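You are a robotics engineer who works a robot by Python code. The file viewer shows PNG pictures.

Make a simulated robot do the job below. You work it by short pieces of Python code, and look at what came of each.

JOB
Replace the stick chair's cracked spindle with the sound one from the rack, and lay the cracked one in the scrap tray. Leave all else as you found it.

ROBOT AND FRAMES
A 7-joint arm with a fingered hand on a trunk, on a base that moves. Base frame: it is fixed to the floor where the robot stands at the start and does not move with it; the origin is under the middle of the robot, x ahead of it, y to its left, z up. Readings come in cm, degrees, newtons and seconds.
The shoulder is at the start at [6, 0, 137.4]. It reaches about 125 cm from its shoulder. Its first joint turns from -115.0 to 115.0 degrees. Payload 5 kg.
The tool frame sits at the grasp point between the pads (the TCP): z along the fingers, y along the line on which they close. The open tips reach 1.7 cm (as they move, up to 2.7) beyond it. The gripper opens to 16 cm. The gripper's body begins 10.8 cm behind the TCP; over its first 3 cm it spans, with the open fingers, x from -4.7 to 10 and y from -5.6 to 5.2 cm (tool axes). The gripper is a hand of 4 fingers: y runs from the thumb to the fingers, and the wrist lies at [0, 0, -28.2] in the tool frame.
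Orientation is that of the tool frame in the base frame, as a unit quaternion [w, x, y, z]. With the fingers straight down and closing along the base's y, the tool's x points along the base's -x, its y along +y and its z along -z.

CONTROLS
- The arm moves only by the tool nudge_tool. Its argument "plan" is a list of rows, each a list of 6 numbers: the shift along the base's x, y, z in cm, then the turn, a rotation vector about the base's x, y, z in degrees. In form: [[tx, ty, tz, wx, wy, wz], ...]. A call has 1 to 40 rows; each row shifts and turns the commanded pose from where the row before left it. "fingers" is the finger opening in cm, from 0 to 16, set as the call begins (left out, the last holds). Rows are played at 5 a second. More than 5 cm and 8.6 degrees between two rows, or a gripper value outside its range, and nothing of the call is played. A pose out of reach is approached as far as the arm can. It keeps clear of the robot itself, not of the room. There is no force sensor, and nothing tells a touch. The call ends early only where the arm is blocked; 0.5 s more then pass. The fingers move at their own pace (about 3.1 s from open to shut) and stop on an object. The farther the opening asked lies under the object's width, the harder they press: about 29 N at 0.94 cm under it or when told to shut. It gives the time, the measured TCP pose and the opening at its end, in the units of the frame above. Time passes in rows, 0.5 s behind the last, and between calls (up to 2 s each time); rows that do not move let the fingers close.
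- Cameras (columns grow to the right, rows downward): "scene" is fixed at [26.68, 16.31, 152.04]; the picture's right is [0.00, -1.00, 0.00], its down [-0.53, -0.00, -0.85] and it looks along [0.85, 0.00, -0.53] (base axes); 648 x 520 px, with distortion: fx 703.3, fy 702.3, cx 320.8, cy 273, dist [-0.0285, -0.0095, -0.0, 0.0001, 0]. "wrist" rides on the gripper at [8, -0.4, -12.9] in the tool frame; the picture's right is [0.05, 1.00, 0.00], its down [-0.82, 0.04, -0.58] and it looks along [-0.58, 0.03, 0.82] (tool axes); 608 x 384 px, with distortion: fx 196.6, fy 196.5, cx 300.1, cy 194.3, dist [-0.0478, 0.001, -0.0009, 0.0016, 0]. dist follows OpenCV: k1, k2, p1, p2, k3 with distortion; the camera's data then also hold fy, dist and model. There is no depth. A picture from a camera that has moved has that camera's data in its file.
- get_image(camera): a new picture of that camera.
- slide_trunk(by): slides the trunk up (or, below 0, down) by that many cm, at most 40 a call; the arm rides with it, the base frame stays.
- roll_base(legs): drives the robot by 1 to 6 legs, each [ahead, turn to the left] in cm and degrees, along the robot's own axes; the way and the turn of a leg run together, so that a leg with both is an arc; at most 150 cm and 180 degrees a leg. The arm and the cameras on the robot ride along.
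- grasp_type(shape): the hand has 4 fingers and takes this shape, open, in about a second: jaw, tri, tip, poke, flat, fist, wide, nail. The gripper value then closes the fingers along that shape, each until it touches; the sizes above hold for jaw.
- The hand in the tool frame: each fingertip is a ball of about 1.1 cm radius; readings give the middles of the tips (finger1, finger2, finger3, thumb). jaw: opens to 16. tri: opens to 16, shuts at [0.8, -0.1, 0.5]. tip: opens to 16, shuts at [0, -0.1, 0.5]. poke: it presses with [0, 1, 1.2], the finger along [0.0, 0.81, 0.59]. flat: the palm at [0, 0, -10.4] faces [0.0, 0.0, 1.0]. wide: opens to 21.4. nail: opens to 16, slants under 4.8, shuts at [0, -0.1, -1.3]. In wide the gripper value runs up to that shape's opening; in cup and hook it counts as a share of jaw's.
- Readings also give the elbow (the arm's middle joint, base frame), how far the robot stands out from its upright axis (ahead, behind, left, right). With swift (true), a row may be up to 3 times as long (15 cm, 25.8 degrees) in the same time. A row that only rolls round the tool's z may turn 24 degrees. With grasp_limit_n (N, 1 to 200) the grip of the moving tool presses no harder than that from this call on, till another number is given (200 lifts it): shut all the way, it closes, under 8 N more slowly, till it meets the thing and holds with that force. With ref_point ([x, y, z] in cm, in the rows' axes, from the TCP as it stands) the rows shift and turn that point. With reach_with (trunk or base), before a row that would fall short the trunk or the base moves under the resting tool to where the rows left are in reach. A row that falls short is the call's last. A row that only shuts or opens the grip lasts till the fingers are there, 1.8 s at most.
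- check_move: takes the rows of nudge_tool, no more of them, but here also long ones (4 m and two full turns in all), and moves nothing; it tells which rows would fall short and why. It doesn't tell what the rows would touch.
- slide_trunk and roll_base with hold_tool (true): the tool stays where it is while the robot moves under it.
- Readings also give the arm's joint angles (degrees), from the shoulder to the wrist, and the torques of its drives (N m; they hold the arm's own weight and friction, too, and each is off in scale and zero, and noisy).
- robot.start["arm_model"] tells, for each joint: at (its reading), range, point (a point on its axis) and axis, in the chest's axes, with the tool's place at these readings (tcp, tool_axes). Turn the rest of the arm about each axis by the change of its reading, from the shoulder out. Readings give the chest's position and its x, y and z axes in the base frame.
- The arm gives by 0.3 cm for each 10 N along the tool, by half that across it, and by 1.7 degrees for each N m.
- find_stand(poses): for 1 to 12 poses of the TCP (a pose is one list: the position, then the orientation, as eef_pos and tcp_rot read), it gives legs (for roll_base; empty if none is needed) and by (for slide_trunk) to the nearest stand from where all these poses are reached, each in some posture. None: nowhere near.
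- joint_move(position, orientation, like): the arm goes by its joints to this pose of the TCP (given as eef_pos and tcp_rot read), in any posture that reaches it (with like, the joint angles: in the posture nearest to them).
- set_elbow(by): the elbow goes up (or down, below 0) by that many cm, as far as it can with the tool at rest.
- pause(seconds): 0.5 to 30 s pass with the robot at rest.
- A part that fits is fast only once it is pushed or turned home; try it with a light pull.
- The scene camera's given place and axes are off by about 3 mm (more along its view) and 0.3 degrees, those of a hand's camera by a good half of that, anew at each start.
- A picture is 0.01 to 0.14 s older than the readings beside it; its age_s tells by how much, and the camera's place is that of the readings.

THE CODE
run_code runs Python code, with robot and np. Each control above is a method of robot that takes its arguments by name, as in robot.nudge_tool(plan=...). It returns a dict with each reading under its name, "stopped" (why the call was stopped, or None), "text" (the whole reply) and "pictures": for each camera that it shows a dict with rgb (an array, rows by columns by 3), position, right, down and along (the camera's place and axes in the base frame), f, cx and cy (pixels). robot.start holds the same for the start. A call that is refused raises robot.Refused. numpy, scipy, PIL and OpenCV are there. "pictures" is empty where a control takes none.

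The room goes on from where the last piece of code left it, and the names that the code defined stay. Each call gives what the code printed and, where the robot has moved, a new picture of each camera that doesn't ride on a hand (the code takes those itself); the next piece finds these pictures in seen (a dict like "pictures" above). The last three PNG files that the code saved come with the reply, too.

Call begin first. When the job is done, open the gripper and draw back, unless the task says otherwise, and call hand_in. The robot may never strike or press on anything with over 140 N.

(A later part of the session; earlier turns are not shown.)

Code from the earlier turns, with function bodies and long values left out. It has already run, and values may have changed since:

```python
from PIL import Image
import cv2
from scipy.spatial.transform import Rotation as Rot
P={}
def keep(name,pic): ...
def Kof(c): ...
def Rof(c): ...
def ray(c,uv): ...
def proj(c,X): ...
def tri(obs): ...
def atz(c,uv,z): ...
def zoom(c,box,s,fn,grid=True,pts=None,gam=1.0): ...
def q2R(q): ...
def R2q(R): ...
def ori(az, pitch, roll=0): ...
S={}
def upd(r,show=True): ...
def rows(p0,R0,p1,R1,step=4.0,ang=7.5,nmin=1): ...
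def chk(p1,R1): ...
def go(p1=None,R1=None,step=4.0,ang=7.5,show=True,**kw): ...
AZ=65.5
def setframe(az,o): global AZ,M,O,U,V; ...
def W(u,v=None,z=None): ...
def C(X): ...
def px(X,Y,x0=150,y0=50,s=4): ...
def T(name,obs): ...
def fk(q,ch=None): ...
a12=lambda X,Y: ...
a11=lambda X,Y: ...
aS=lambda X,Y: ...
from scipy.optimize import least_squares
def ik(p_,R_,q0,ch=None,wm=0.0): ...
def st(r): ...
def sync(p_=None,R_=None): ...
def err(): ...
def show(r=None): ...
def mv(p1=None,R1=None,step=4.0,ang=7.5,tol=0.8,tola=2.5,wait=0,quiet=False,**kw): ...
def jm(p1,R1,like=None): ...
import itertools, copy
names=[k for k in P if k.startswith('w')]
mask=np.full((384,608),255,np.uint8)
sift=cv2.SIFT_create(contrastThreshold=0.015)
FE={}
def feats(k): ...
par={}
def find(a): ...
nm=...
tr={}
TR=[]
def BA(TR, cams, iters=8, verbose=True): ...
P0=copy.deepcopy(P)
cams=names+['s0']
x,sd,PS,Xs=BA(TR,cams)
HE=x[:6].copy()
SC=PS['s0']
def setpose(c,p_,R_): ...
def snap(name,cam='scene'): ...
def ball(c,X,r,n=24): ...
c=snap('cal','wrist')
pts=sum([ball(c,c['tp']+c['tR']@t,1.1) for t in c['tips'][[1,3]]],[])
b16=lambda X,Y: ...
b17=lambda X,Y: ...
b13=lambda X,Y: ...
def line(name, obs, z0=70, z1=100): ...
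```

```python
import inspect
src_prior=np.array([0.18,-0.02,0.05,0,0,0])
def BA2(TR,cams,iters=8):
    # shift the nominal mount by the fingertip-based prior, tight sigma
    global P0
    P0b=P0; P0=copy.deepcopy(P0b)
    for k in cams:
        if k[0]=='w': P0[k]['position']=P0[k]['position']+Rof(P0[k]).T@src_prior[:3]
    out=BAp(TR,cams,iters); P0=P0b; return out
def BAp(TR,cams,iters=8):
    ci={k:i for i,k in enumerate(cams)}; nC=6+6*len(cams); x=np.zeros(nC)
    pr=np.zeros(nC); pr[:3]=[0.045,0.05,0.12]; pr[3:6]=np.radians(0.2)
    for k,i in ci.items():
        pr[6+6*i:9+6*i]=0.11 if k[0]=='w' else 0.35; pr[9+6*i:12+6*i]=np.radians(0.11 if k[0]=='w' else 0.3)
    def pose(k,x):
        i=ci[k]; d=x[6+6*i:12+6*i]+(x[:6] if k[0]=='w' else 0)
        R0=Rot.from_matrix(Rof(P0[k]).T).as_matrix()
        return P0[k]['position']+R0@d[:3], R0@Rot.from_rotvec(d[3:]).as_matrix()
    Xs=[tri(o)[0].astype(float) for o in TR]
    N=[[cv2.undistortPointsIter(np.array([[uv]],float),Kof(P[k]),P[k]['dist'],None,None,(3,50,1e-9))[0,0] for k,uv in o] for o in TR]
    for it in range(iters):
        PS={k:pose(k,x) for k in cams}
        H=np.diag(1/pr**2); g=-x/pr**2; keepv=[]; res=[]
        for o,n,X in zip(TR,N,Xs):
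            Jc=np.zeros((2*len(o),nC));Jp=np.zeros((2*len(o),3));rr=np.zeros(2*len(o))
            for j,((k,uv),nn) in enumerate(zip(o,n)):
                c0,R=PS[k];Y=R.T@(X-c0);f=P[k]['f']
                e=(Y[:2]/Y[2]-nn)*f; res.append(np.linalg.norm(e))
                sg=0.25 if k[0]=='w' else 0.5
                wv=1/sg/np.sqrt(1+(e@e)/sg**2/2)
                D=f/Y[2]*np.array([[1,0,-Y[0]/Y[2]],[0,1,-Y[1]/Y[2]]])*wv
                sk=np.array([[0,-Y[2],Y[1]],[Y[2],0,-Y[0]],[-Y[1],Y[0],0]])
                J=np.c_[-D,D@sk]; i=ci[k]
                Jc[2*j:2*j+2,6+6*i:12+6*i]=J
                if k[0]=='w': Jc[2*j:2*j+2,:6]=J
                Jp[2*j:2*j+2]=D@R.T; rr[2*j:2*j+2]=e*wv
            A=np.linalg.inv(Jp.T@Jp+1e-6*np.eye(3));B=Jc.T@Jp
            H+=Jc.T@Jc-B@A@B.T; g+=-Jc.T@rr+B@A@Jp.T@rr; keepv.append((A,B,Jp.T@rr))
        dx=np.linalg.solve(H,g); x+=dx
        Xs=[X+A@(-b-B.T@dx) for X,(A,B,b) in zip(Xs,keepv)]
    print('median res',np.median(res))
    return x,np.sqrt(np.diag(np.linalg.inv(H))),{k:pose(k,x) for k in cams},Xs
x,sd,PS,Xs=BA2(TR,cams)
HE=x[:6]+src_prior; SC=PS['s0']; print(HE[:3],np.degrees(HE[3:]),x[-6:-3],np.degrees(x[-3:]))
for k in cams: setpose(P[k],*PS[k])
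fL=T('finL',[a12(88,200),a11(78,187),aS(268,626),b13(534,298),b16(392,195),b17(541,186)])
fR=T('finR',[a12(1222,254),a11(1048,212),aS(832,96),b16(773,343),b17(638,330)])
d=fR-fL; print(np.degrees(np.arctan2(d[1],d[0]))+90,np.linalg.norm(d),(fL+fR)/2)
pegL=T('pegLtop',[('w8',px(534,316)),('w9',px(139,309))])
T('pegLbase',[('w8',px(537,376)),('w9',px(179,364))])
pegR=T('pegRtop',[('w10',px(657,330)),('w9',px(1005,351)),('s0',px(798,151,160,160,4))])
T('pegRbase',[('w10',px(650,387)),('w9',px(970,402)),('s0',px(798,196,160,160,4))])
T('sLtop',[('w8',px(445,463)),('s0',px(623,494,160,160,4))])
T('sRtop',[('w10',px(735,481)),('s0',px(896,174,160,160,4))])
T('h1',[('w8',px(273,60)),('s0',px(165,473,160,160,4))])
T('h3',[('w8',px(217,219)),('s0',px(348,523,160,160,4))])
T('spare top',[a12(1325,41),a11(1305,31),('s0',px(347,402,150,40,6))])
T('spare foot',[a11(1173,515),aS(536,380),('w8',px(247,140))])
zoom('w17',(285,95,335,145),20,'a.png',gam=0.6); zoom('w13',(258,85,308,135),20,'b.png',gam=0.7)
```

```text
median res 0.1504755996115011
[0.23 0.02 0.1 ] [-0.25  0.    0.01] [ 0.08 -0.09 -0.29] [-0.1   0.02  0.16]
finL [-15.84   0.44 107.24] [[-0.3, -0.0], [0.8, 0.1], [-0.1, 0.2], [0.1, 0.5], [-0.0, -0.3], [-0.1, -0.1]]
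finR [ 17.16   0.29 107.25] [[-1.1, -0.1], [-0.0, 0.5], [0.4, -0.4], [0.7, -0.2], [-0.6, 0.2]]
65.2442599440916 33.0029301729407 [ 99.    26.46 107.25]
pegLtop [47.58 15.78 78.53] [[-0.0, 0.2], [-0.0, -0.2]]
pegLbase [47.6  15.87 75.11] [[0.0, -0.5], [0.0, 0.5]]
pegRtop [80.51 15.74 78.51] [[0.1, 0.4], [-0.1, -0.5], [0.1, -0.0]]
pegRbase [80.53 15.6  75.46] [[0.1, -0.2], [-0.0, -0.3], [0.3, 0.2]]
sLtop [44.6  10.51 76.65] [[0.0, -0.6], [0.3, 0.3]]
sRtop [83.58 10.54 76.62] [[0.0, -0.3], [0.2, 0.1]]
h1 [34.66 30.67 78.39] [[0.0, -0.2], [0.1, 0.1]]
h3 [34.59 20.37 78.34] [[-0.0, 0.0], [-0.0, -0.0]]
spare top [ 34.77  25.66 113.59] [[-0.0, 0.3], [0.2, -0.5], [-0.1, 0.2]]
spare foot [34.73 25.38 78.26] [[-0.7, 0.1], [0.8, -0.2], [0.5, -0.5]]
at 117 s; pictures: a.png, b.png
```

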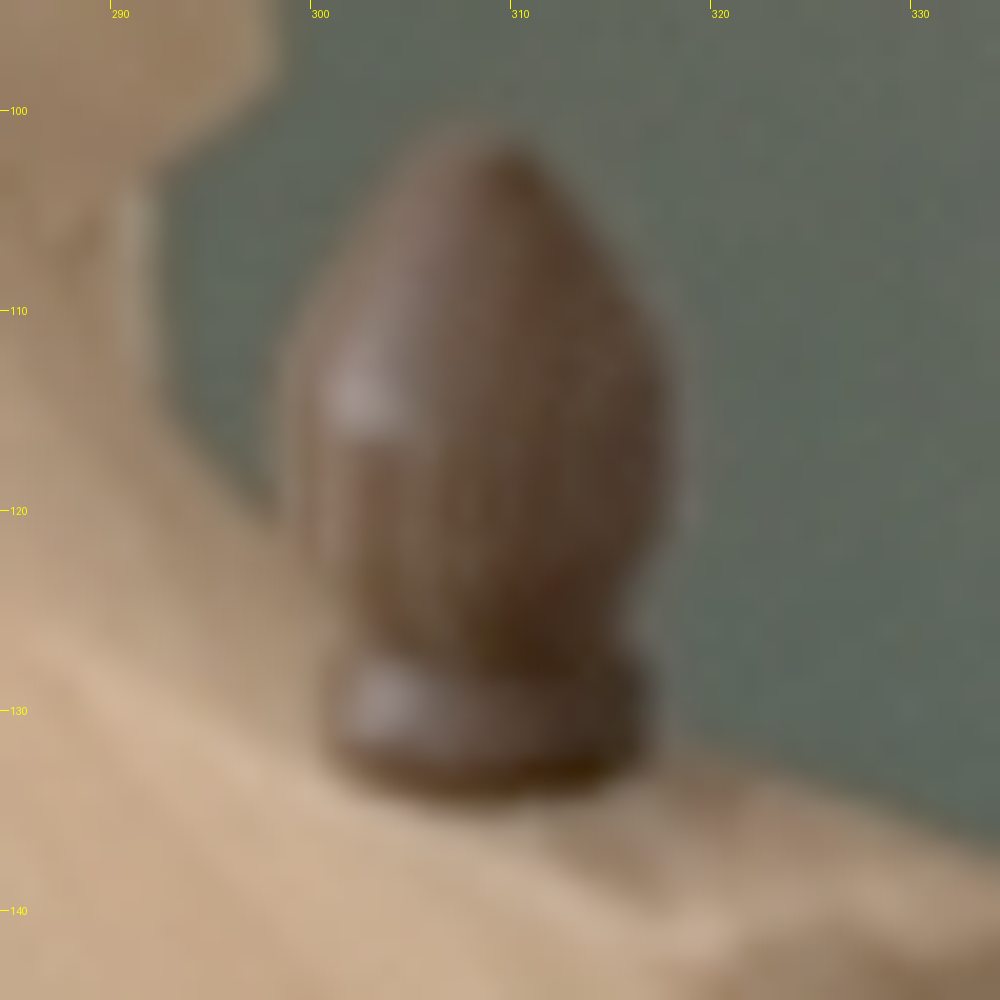

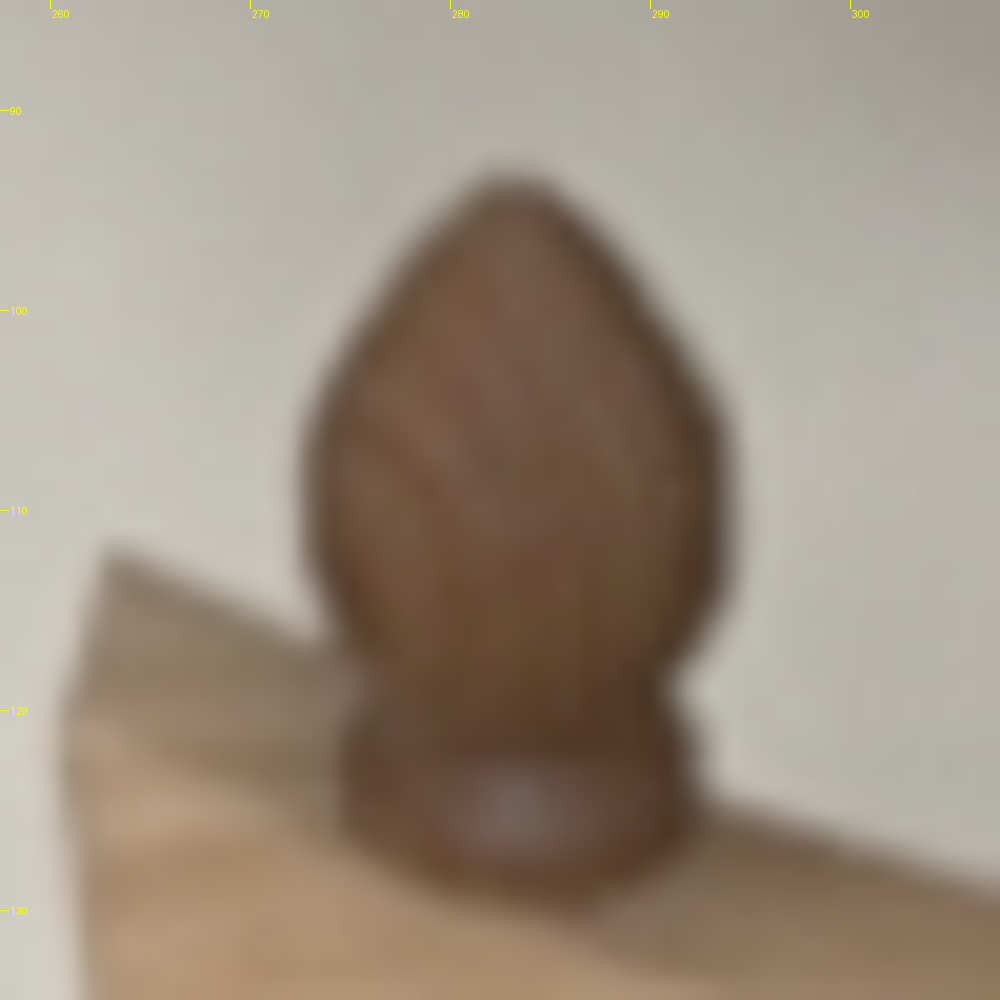

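```python
setframe(65.25,[99.0,26.46,0])
LEAN=5.7
A=M@np.array([0,-np.sin(np.radians(LEAN)),np.cos(np.radians(LEAN))])
Vb=np.cross(A,U)
FL=W(-16.5,0,107.25);FR=W(16.5,0,107.25)
def onaxis(c,uv,X0,d):
    o,r=ray(c,uv); s=np.linalg.lstsq(np.c_[d,-r],o-X0,rcond=None)[0]; return round(s[0],2), round(np.linalg.norm(X0+s[0]*d-o-s[1]*r),2)
for nm,XY in [('tip',(470,125)),('wL',(275,430)),('wR',(680,440)),('nL',(335,620)),('nR',(628,610)),('rL',(320,705)),('rR',(657,710))]:
    print(nm,onaxis('w17',px(*XY,285,95,20),FR,A))
for nm,XY in [('tip',(515,175)),('wL',(303,490)),('wR',(737,500)),('nL',(365,680)),('nR',(672,685)),('rL',(335,780)),('rR',(705,775))]:
    print(nm,onaxis('w13',px(*XY,258,85,20),FL,A))
def B(X):
    d=np.array(X)-W(0,0,107.25); return np.array([d@U,d@Vb,d@A]).round(2)
def Wb(u,v,a): return W(0,0,107.25)+u*U+v*Vb+a*A
def TB(name,obs):
    X,e=tri(obs); print(name,B(X),e); return X
TB('R end top back',[b16(850,489),b17(684,483),a11(1118,328)])
TB('R end top front',[b16(895,470),b17(757,481),a11(1107,302)])
TB('R end bot back',[b16(826,604),b17(680,612),a11(1096,443)])
TB('R end bot front',[b16(868,582),b17(751,602)])
TB('L end top back',[b13(444,404),aS(170,820)])
TB('L end top front',[b13(456,371),aS(86,783)])
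TB('L end bot back',[b13(456,520),aS(172,955)])
for n,X in [('pegL',pegL),('pegR',pegR)]: print(n,C(X))
```

```text
tip (np.float64(0.19), np.float64(0.05))
wL (np.float64(-1.78), np.float64(1.46))
wR (np.float64(-1.97), np.float64(1.38))
nL (np.float64(-3.19), np.float64(1.1))
nR (np.float64(-3.2), np.float64(1.02))
rL (np.float64(-3.83), np.float64(1.24))
rR (np.float64(-3.95), np.float64(1.24))
tip (np.float64(0.15), np.float64(0.03))
wL (np.float64(-1.89), np.float64(1.38))
wR (np.float64(-1.91), np.float64(1.47))
nL (np.float64(-3.27), np.float64(1.04))
nR (np.float64(-3.28), np.float64(1.06))
rL (np.float64(-4.02), np.float64(1.27))
rR (np.float64(-3.95), np.float64(1.31))
R end top back [19.87  0.97 -4.23] [[-0.5, -0.8], [0.2, 1.0], [0.3, -0.1]]
R end top front [19.86  3.51 -4.36] [[0.1, -0.3], [-0.1, 0.3], [-0.0, 0.0]]
R end bot back [19.97  0.88 -9.34] [[-0.3, 0.2], [0.1, 0.1], [0.1, -0.3]]
R end bot front [19.68  3.76 -9.57] [[0.0, -0.3], [-0.1, 0.3]]
L end top back [-19.91   0.88  -4.36] [[-0.3, 0.6], [-0.2, -0.9]]
L end top front [-19.81   3.64  -4.53] [[-0.1, 0.2], [-0.0, -0.3]]
L end bot back [-19.94   1.18  -9.71] [[0.1, -0.1], [0.1, 0.2]]
pegL [46.85 15.62 78.53]
pegR [79.79 15.72 78.51]
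at 117 s; pictures: none, as the robot has not moved
```

```python
mv(W(30,-14,122),ori(AZ+45,20))
upd(robot.slide_trunk(by=8),False); sync()
mv(W(22,-14,130),ori(AZ,70))
r=upd(robot.roll_base(legs=[[0,-32.3],[24.2,0],[0,33.6]]),False); sync(); show(); print(r['robot x, y, heading'],r['chest position'],C(r['chest position']))
def Rdown(az,tilt=0):
    # tool z down along -axis (axis leaning back by tilt), tool x towards az
    return Rot.from_rotvec(U*np.radians(tilt)).as_matrix()@ori(az,90)
print(Rdown(AZ,LEAN)[:,2],-A)
q=np.array(S['r']['joint angles'])
for nm,pp,RR in [('finR',FR,Rdown(AZ,LEAN)),('finL',FL,Rdown(AZ+45,LEAN)),('sL',W(44,10.3,78),Rdown(AZ)),('sR',W(83,10.3,78),Rdown(AZ)),('rail',W(0,-5,104),Rdown(AZ+90,LEAN)),('rail2',W(0,-5,104),Rdown(AZ-90,LEAN)),('hold',W(63,10.7,82),Rdown(AZ+90)),('hold2',W(63,10.7,82),Rdown(AZ-90))]:
    print(nm,ik(pp,RR,q,wm=0.3))
```

```text
t 118.8 uvz [ 30.07 -13.87 121.94] err [ 0.07  0.13 -0.06] [-0.17 -0.37 -0.21] w 3.11 J [56.7, 57.0, 27.2, 121.2, -91.1, -47.1, 95.2] T [-0.1, -35.64, 9.4, -2.16, 0.09, -2.26, 0.01] 
t 123.0 uvz [ 21.85 -14.21 130.31] err [-0.15 -0.21  0.31] [-0.1   0.16 -0.26] w 3.11 J [2.9, 31.9, 2.2, 125.7, -9.4, 2.7, 97.0] T [0.32, -31.4, 1.12, -9.87, -0.33, -1.1, 0.16] 
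t 128.5 uvz [ 32.71   6.22 130.29] err [0. 0. 0.] [0. 0. 0.] w 3.11 J [2.8, 31.9, 2.1, 125.6, -9.4, 2.8, 96.9] T [-1.52, -31.26, 1.44, -7.94, -0.22, -1.05, 0.04] 
[103.47, -42.5, 65.9] [103.48, -42.65, 157.49] [ 33.   -60.89 157.49]
[ 0.04  0.09 -1.  ] [ 0.04  0.09 -1.  ]
finR (array([-18.8,  57.8,  -2.3, 115. ,   6.7,   1.8, 101.7]), np.float64(0.0))
finL (array([-41.9,  65.3,   1.1,  87.9, -12.5,  23.1,  99.4]), np.float64(0.0))
sL (array([12.2, 94.5,  2.6, 69.8, -9.3, 15.9, 87.3]), np.float64(0.0))
sR (array([ 38.9, 116.4,   5.5,  11.8,  -6.2,  51.3,  53.3]), np.float64(0.42))
rail (array([-34.5,  62.2,  -0.3, 109. , -36. ,   5. ,  70.9]), np.float64(0.0))
rail2 (array([ -9.4,  68.2,  29.3, 109. ,  89.2, -29. , 110. ]), np.float64(0.01))
hold (array([ 35.1,  94.4,  16.3,  63.2, -37.6,  27.3,  -1.3]), np.float64(0.01))
hold2 (array([ 17.2,  94. , -13.6,  63.3,  32.2,  26.3, 135.1]), np.float64(0.01))
at 128 s; pictures: scene
```

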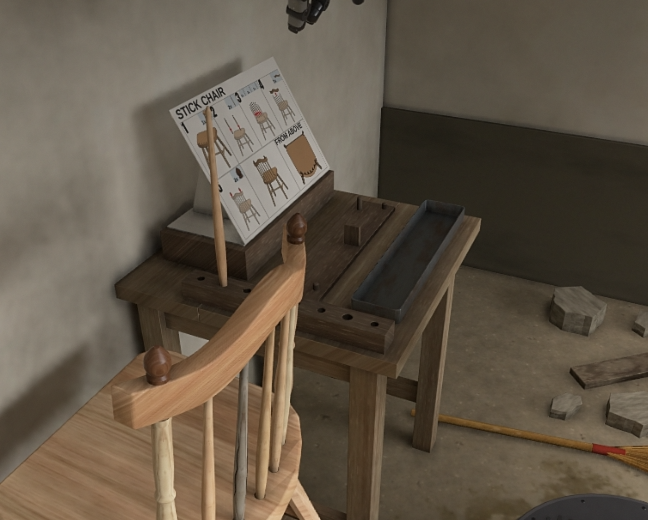

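```python
upd(robot.slide_trunk(by=-20,hold_tool=True),False); sync(); show()
upd(robot.nudge_tool(plan=[[0]*6],fingers=5.5),False)
mv(W(48,0,124),Rdown(AZ))
mv(W(48,4,100))
mv(W(43.9,10.3,86),wait=2)
c=snap('w18','wrist'); zoom(c,(200,100,400,260),6,'a.png',gam=0.6,pts=[W(43.9,10.33,76.63),pegL])
mv(W(62,8,90))
mv(W(82.9,10.5,86),wait=2)
c=snap('w19','wrist'); zoom(c,(200,100,400,260),6,'b.png',gam=0.6,pts=[W(82.9,10.55,76.63),pegR])
```

```text
t 132.0 uvz [ 32.95   6.37 130.37] err [0. 0. 0.] [0. 0. 0.] w 3.11 J [10.4, 12.9, 10.7, 120.7, -4.3, 26.9, 91.8] T [-0.67, -24.74, 1.45, -13.09, -0.37, -1.19, 0.28] 
t 134.4 uvz [ 47.98  -0.28 123.91] err [-0.02 -0.28 -0.09] [0.05 0.51 0.25] w 5.54 J [21.4, 21.1, 6.0, 115.6, -2.4, 43.5, 76.4] T [-0.24, -29.7, 1.24, -11.66, -0.24, -0.42, 0.37] 
t 136.4 uvz [47.69  3.87 99.71] err [-0.31 -0.13 -0.29] [-0.07  0.32  0.35] w 5.54 J [17.9, 46.4, 3.6, 111.4, -6.0, 22.4, 80.5] T [-0.35, -37.7, 0.76, -7.19, -0.09, -0.51, 0.25] 
t 137.8 uvz [43.67 10.29 85.89] err [-0.23 -0.01 -0.11] [-0.07  0.32  0.35] w 5.54 J [11.7, 63.3, 2.0, 97.1, -4.4, 19.7, 83.9] T [-0.4, -43.09, 2.65, -7.44, -0.32, -0.14, 0.19] 
t 139.2 uvz [61.96  7.94 89.74] err [-0.04 -0.06 -0.26] [0.19 0.29 0.  ] w 5.54 J [28.8, 61.2, 4.4, 93.8, -8.5, 25.3, 71.8] T [-0.25, -44.57, 1.3, -8.98, -0.21, -0.52, 0.09] 
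t 141.3 uvz [82.97 10.14 85.62] err [ 0.07 -0.36 -0.38] [-0.03  0.16 -0.25] w 5.55 J [42.2, 75.0, 7.2, 65.4, -10.6, 40.2, 58.7] T [-0.11, -50.23, 2.05, -10.51, -0.23, -0.41, 0.08]
at 141 s; pictures: scene, a.png, b.png
```

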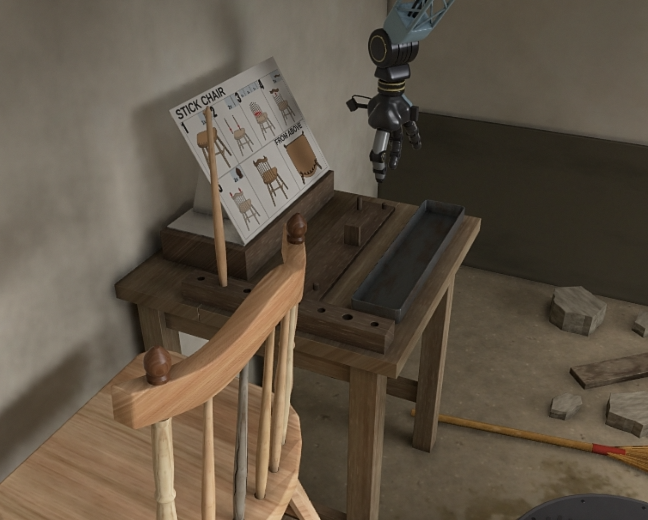

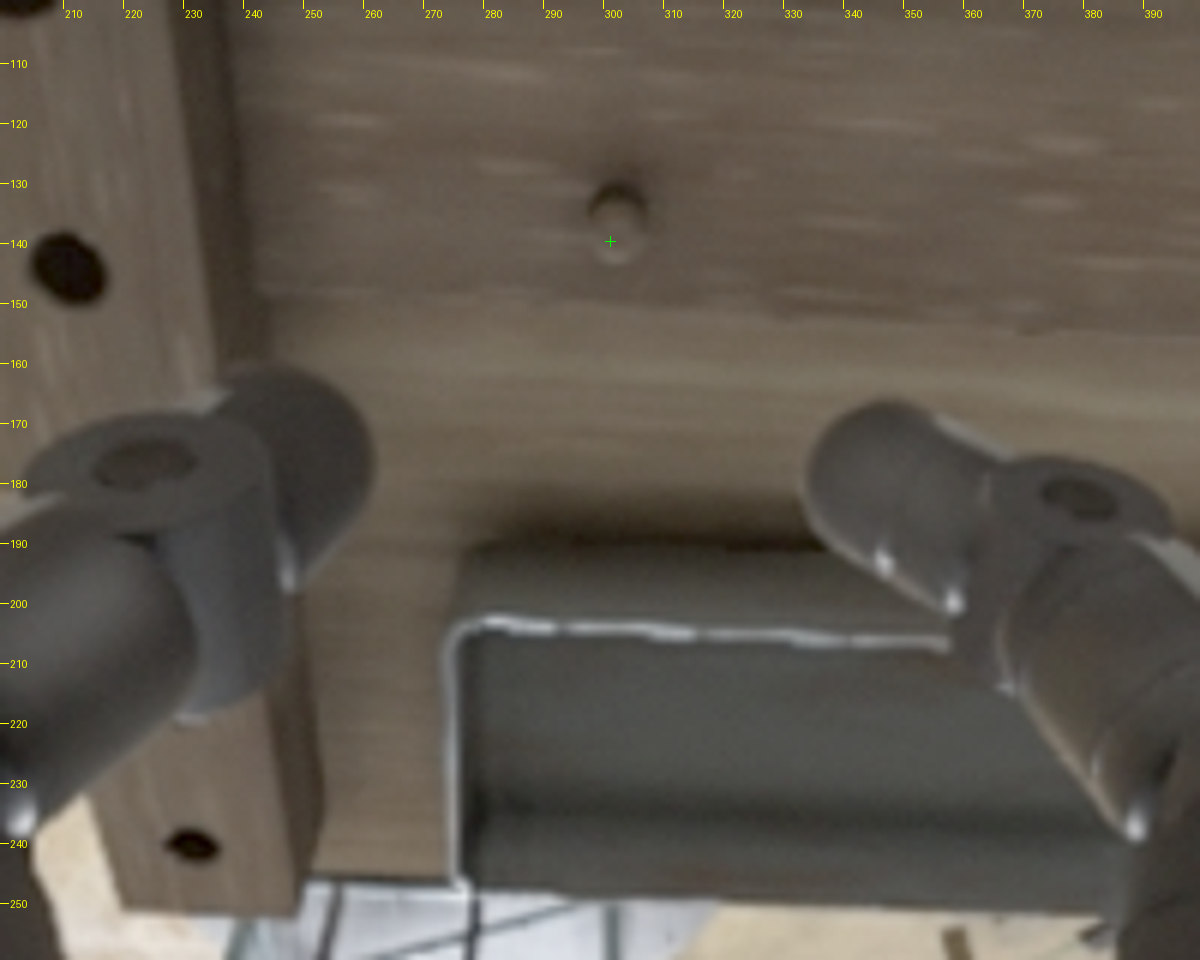

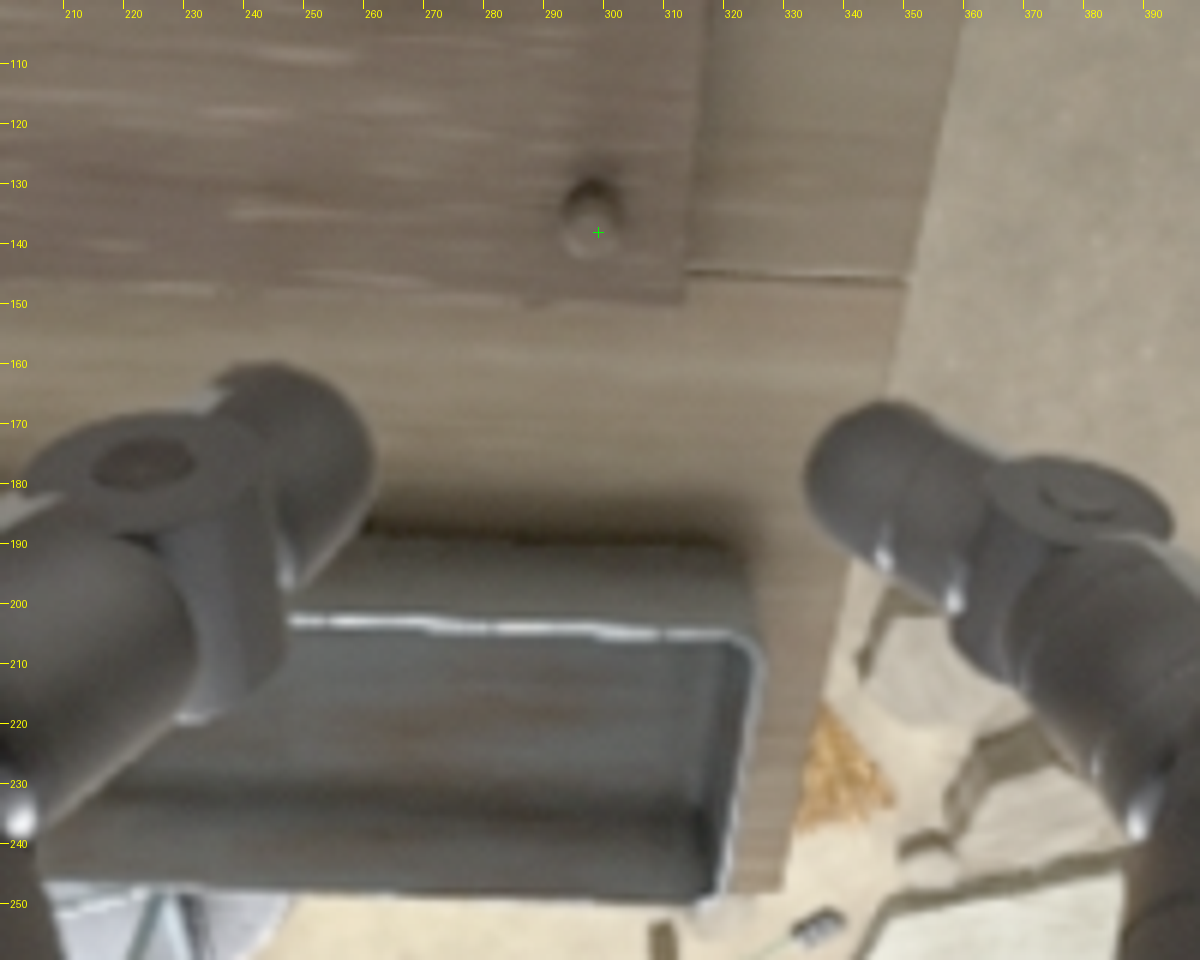

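```python
c18=lambda X,Y:('w18',px(X,Y,200,100,6)); c19=lambda X,Y:('w19',px(X,Y,200,100,6))
sL=T('sLtop',[('w8',px(445,463)),('s0',px(623,494,160,160,4)),c18(616,238)])
sR=T('sRtop',[('w10',px(735,481)),('s0',px(896,174,160,160,4)),c19(592,231)])
print(onaxis(*c18(618,210),sL,np.array([0,0,1.])),onaxis(*c19(594,206),sR,np.array([0,0,1.])))
print('tray',C(tri([c18(448,627),('w8',px(305,688)),('s0',px(768,552,160,160,4))])[0]),C(tri([c19(757,642),('w10',px(885,712)),('s0',px(1062,160,160,160,4))])[0]),C(tri([c18(456,888),('s0',px(962,602,160,160,4))])[0]))
EL=[]
_mv=mv
def mv(*a,**k):
    r=_mv(*a,**k); EL.append(np.r_[S['p']-S['cp'],Rot.from_matrix(S['R']@S['cR'].T).as_rotvec()]); return r
def rs(n=4):
    # fold the mean of the last n free-air errors into the tracked command
    e=np.mean(EL[-n:],0); S['cp']=S['cp']+e[:3]; S['cR']=Rot.from_rotvec(e[3:]).as_matrix()@S['cR']
    print('rs',e[:3]@M,np.degrees(e[3:])@M); EL[:]=[x-e for x in EL[-n:]]
PIN=np.array([0,-0.1,0.5])
def at(X,R,off=PIN): return np.array(X)-R@off
mv(W(60,0,100)); mv(W(45,-3,118))
RR=Rdown(AZ,LEAN)
mv(at(FR+10*A,RR),RR)
mv(at(FR+6*A,RR),RR,wait=1)
rs(4)
mv(at(FR+4*A,RR),RR,wait=1)
mv(at(FR+2.5*A,RR),RR,wait=2)
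c=snap('w20','wrist'); zoom(c,(200,100,400,260),6,'a.png',gam=0.7,pts=[FR,FR-2*A,FR-4.5*A])
```

```text
sLtop [43.94 10.37 76.6 ] [[0.4, -0.6], [0.3, 0.3], [-0.5, 0.2]]
sRtop [82.83 10.55 76.62] [[-0.3, -0.4], [0.1, 0.2], [0.5, 0.3]]
(np.float64(-1.7), np.float64(0.1)) (np.float64(-1.55), np.float64(0.03))
tray [40.73  1.38 77.65] [87.    1.57 77.62] [40.8  -8.17 77.43]
t 143.3 uvz [59.88  0.38 99.81] err [-0.12  0.38 -0.19] [ 0.25 -0.03 -0.16] w 5.55 J [30.2, 46.7, 4.3, 110.1, -8.1, 23.2, 71.1] T [-0.62, -38.51, 1.86, -8.51, -0.09, -0.48, 0.21] 
t 144.9 uvz [ 44.83  -3.11 117.91] err [-0.17 -0.11 -0.09] [ 0.25 -0.03 -0.16] w 5.55 J [20.1, 23.1, 7.5, 122.8, -5.4, 34.1, 82.2] T [0.33, -27.78, 0.83, -10.1, -0.22, -0.46, 0.15] 
t 147.6 uvz [ 16.73  -1.09 117.51] err [ 0.13 -0.04 -0.19] [-0.26  0.21 -0.18] w 5.55 J [-10.3, 24.1, 7.5, 122.0, -9.4, 29.0, 116.0] T [-0.92, -28.68, 1.52, -10.41, -0.35, -0.26, 0.3] 
t 148.6 uvz [ 16.45  -0.52 113.47] err [-0.15  0.12 -0.25] [-0.26  0.21 -0.18] w 5.55 J [-12.0, 28.6, 5.8, 121.8, -10.3, 24.7, 117.1] T [-0.9, -31.38, 0.27, -10.55, -0.31, -0.43, 0.49] 
rs [-0.08  0.09 -0.18] [-0.01  0.09 -0.17]
t 149.5 uvz [ 16.64  -0.5  111.68] err [ 0.04 -0.05 -0.05] [-0.14 -0.03  0.06] w 5.55 J [-12.7, 30.4, 4.9, 121.9, -10.9, 22.8, 117.2] T [0.81, -31.58, 2.75, -9.91, -0.28, -0.35, 0.09] 
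t 150.2 uvz [ 16.6   -0.49 110.32] err [-0.   -0.19  0.08] [-0.14 -0.03  0.06] w 5.55 J [-13.1, 32.0, 4.3, 121.8, -11.0, 21.2, 117.4] T [-0.33, -31.69, 0.73, -7.64, -0.2, -0.57, 0.16]
at 150 s; pictures: scene, a.png
```

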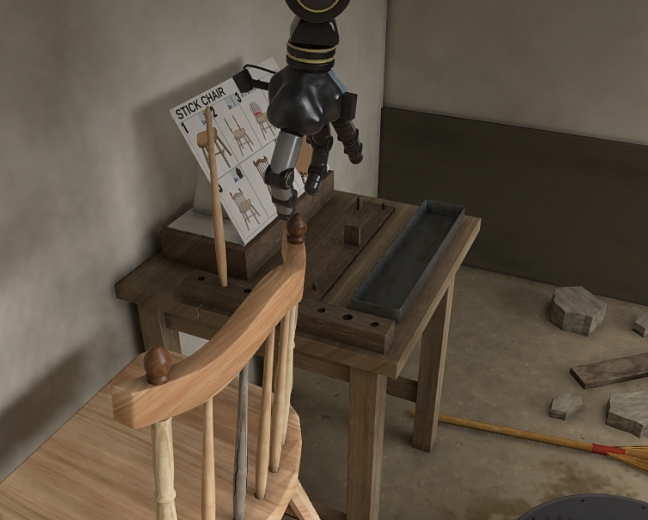

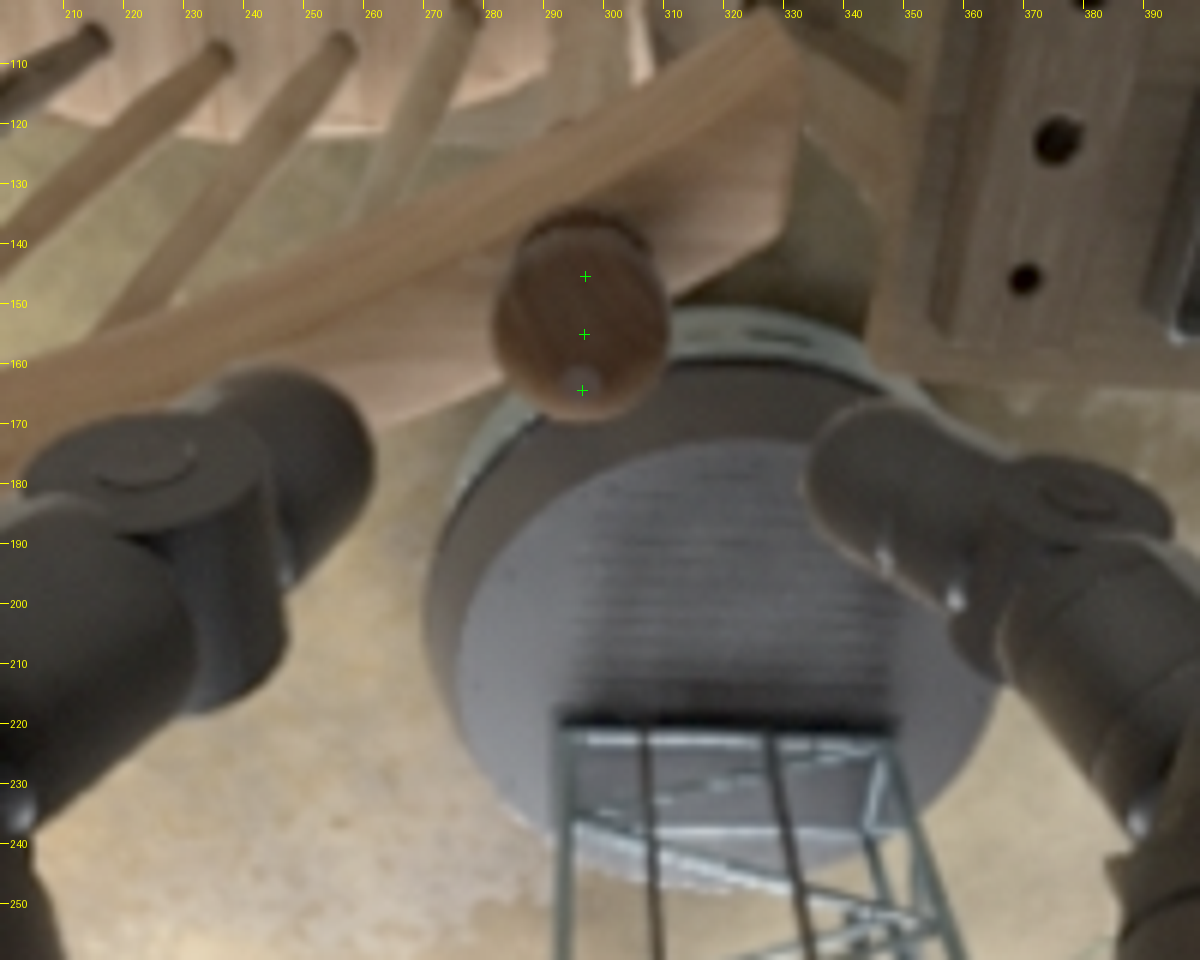

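```python
PIN=np.array([0,0,0.5])
mv(at(FR-2.15*A,RR),RR,step=1.5,wait=2)
c=snap('w21','wrist'); i1=zoom(c,(240,130,360,230),6,None,gam=0.7,pts=[FR,FR-2*A,FR-4.5*A])
snap('s2')
mv(fingers=0,grasp_limit_n=25,wait=10)
print(S['r']['fingertips'])
c=snap('w22','wrist'); i2=zoom(c,(240,130,360,230),6,None,gam=0.7,pts=[FR,FR-2*A,FR-4.5*A])
def side(ims,fn):
    h=max(i.height for i in ims); o=Image.new('RGB',(sum(i.width for i in ims),h)); x=0
    for i in ims: o.paste(i,(x,0)); x+=i.width
    o.save(fn)
side([i1,i2],'a.png')
snap('s3'); side([zoom(k,(250,170,350,290),6,None,gam=0.7) for k in('s2','s3')],'b.png')
```

```text
t 151.5 uvz [ 16.66   0.18 105.6 ] err [ 0.06  0.02 -0.01] [-0.14 -0.03  0.06] w 5.55 J [-13.6, 37.1, 3.6, 120.9, -13.0, 17.1, 119.2] T [-1.05, -33.38, 0.85, -8.52, -0.37, -0.61, 0.33] 
t 155.9 uvz [ 16.67   0.17 105.55] err [ 0.07  0.   -0.06] [-0.04 -0.09  0.06] w 2.53 J [-13.7, 37.0, 3.5, 121.1, -13.0, 17.0, 119.3] T [0.3, -35.19, 0.87, -8.34, -0.42, -0.45, 0.22] 
[[2.95, 9.43, 0.33], [0.02, 2.0, 0.59], [-3.0, 9.5, 0.32], [0.06, -2.46, 0.46]]
at 156 s; pictures: scene, a.png, b.png
```

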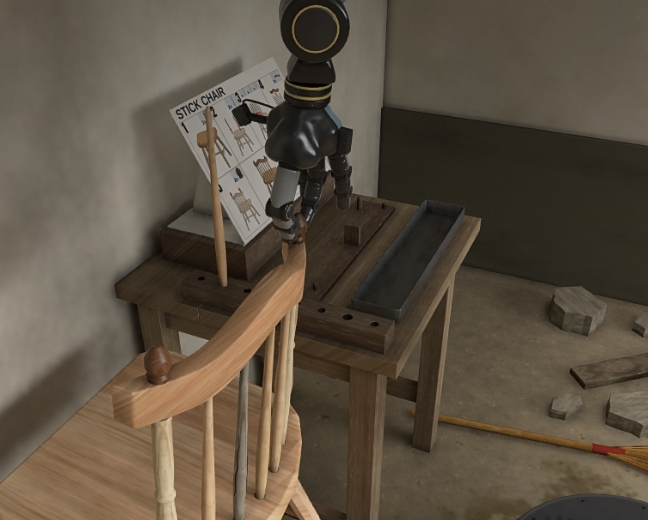

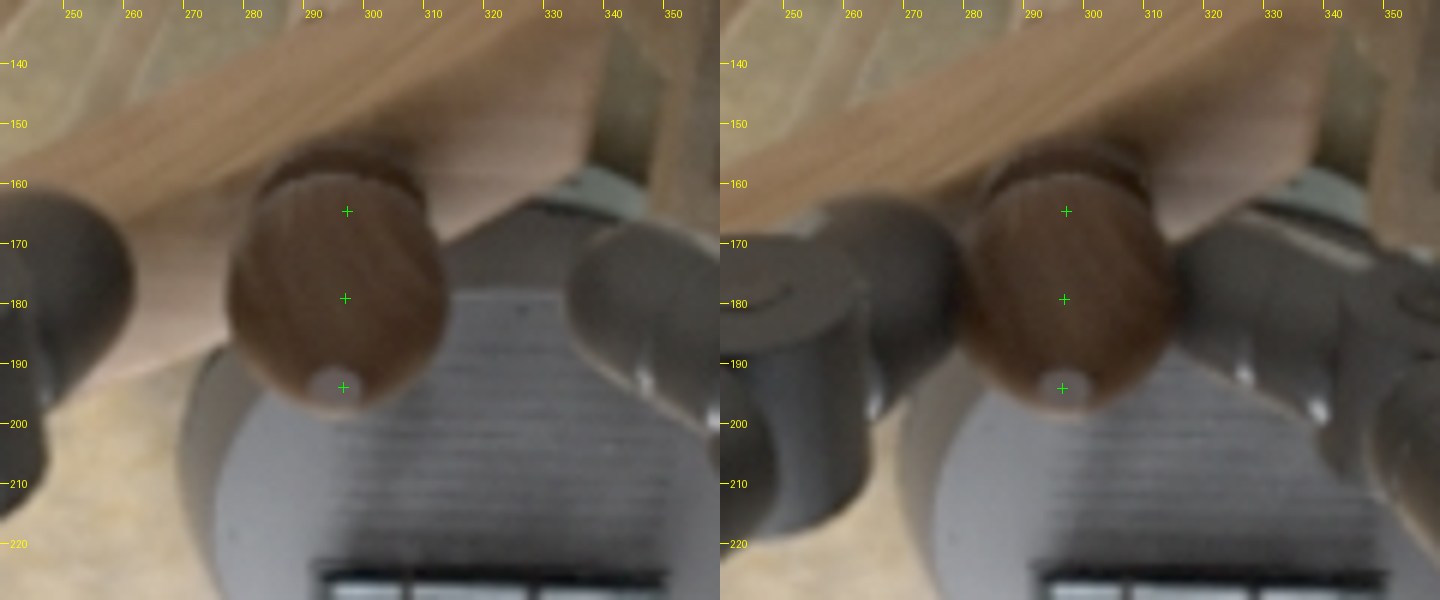

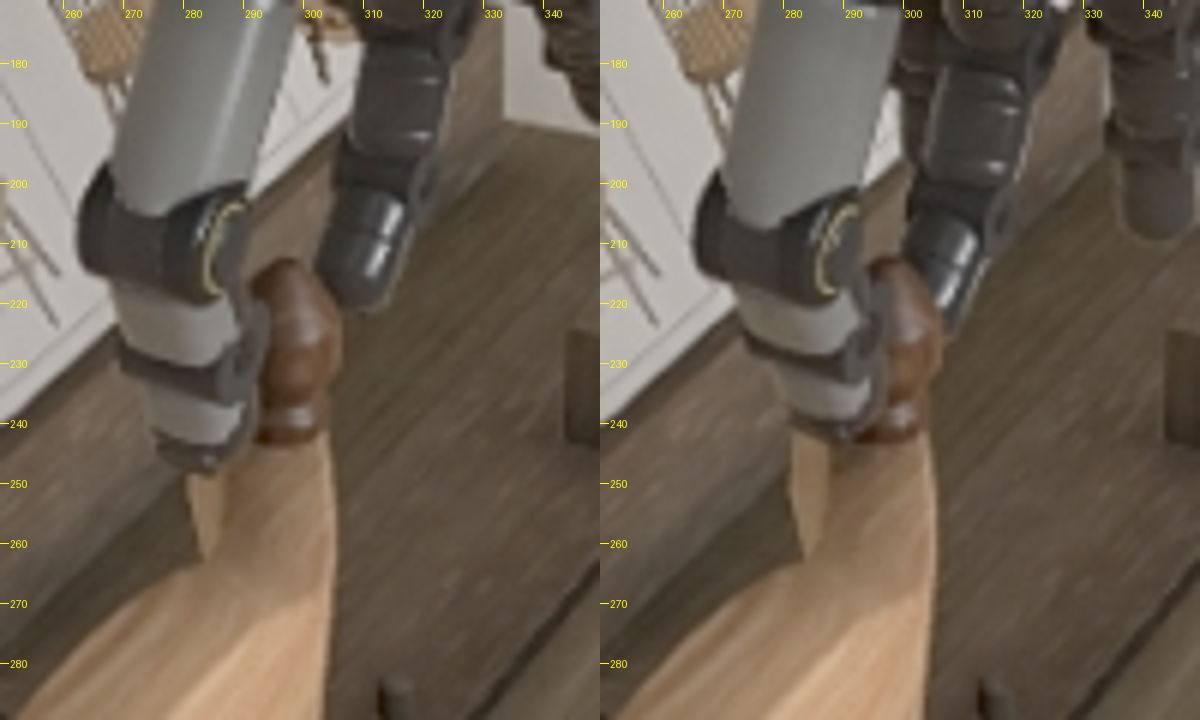

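```python
def jac(q):
    p0,R0,_=fk(q);J=np.zeros((6,7))
    for i in range(7):
        dq=np.array(q,float);dq[i]+=0.01;p1,R1,_=fk(dq)
        J[:3,i]=(p1-p0)/100/np.radians(0.01);J[3:,i]=Rot.from_matrix(R1@R0.T).as_rotvec()/np.radians(0.01)
    return J
def tq(n=4):
    return np.mean([upd(robot.nudge_tool(plan=[[0]*6]),False)['joint torques'] for i in range(n)],0)
def force(t0,t1=None):
    # force that the hand exerts (chair frame), from torque change
    t1=np.array(S['r']['joint torques']) if t1 is None else t1
    J=jac(S['r']['joint angles'])[:3]; wv=1/np.array([.8,1,.8,.8,.15,.15,.12])
    return (np.linalg.lstsq(J.T*wv[:,None],(t1-t0)*wv,rcond=None)[0]@M).round(1)
t0=tq()
gR=S['cp'].copy()
ims=[];ims2=[]
for d in [0.3,0.6]:
    mv(gR+d*A,wait=1); print(force(t0,tq(3)))
    ims.append(zoom(snap('tmp'),(250,170,350,290),6,None,gam=0.7)); ims2.append(zoom(snap('tmp','wrist'),(240,130,360,230),6,None,gam=0.7))
side(ims,'b.png');side(ims2,'a.png')
```

```text
t 158.8 uvz [ 16.69  -0.02 106.01] err [ 0.09 -0.16  0.1 ] [-0.14 -0.03  0.06] w 2.46 J [-13.6, 36.5, 3.6, 121.2, -12.9, 17.4, 119.1] T [-0.82, -33.86, 1.25, -7.71, 0.02, -0.5, 0.36] 
[ 0.3  0.3 -5.5]
t 160.7 uvz [ 16.7    0.   106.38] err [ 0.1  -0.1   0.17] [-0.14 -0.03  0.06] w 2.46 J [-13.6, 36.2, 3.6, 121.3, -12.8, 17.6, 119.0] T [0.19, -32.48, 1.65, -8.41, -0.12, -0.15, 0.26] 
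[ 0.4  0.3 -6.6]
at 162 s; pictures: scene, b.png, a.png
```

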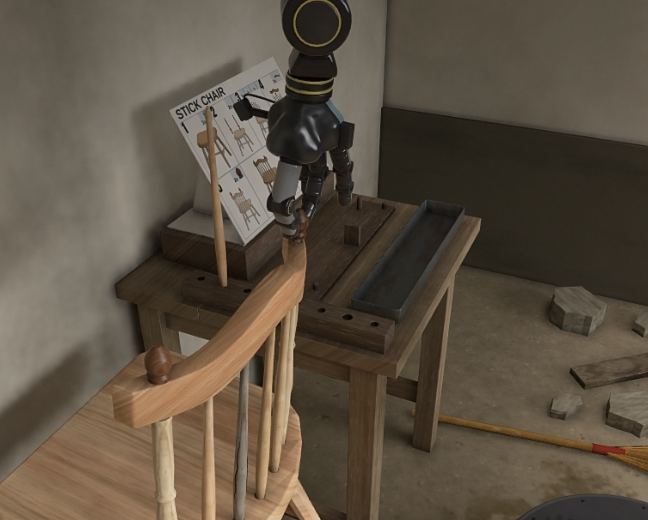

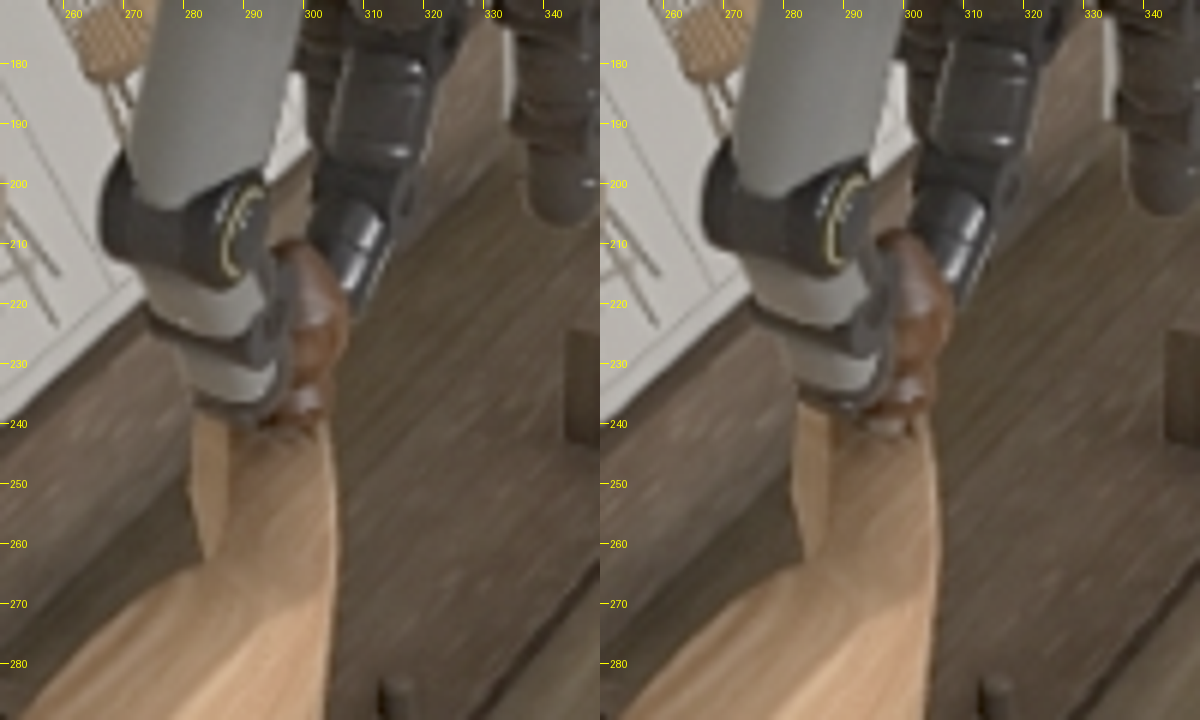

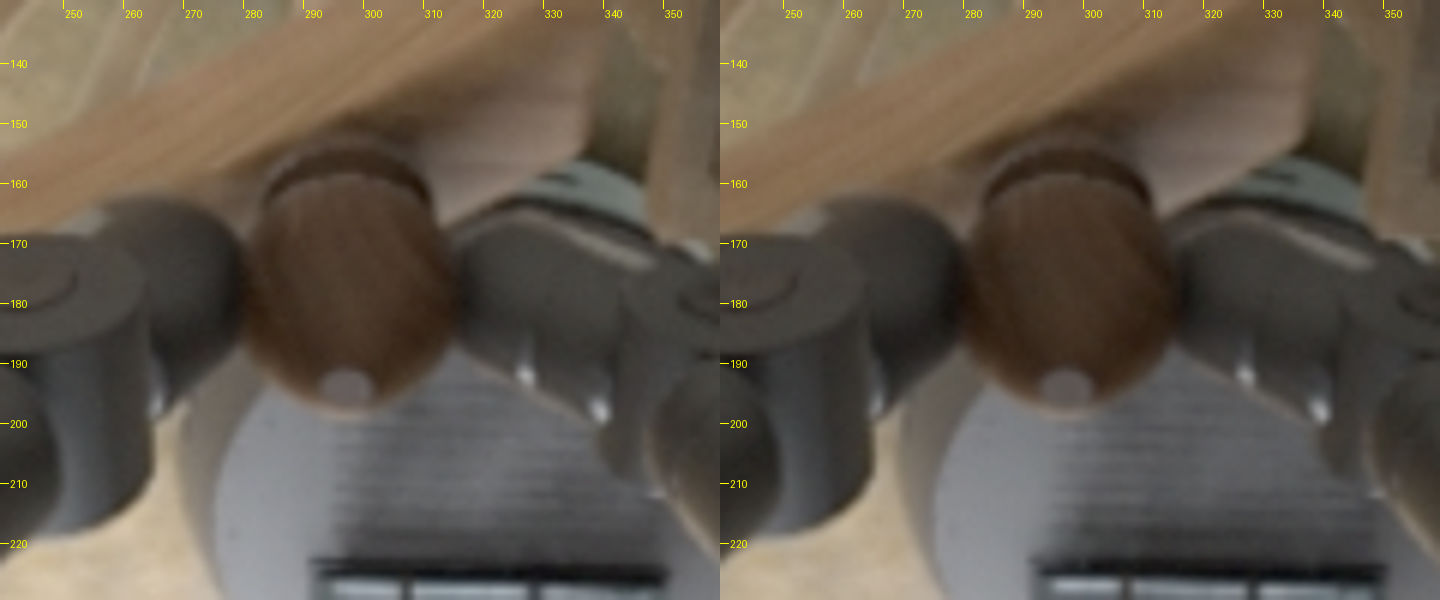

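```python
ims=[];ims2=[]
for d in [2.0,5.0]:
    mv(gR+d*A,step=0.6,wait=1); print(force(t0,tq(2)))
    ims.append(zoom(snap('s4'),(250,170,350,290),6,None,gam=0.7)); ims2.append(zoom(snap('w23','wrist'),(240,110,360,210),6,None,gam=0.7))
side(ims,'b.png');side(ims2,'a.png')
```

```text
t 162.9 uvz [ 16.55  -0.11 107.83] err [-0.05 -0.08  0.23] [0.34 0.08 0.07] w 1.61 J [-13.3, 34.6, 4.0, 121.5, -12.3, 18.7, 118.7] T [-2.38, -28.52, 3.09, -4.1, -0.1, 0.73, 0.29] 
[ -0.1  -1.9 -10.5]
t 166.6 uvz [ 16.44  -0.67 110.66] err [-0.16 -0.34  0.08] [-0.13 -0.03  0.22] w 0.0 J [-13.1, 31.3, 4.6, 122.2, -11.3, 21.6, 117.8] T [-0.62, -30.92, 1.79, -9.63, -0.29, -0.42, 0.1] 
[ 0.1  1.  -7.7]
at 168 s; pictures: scene, b.png, a.png
```

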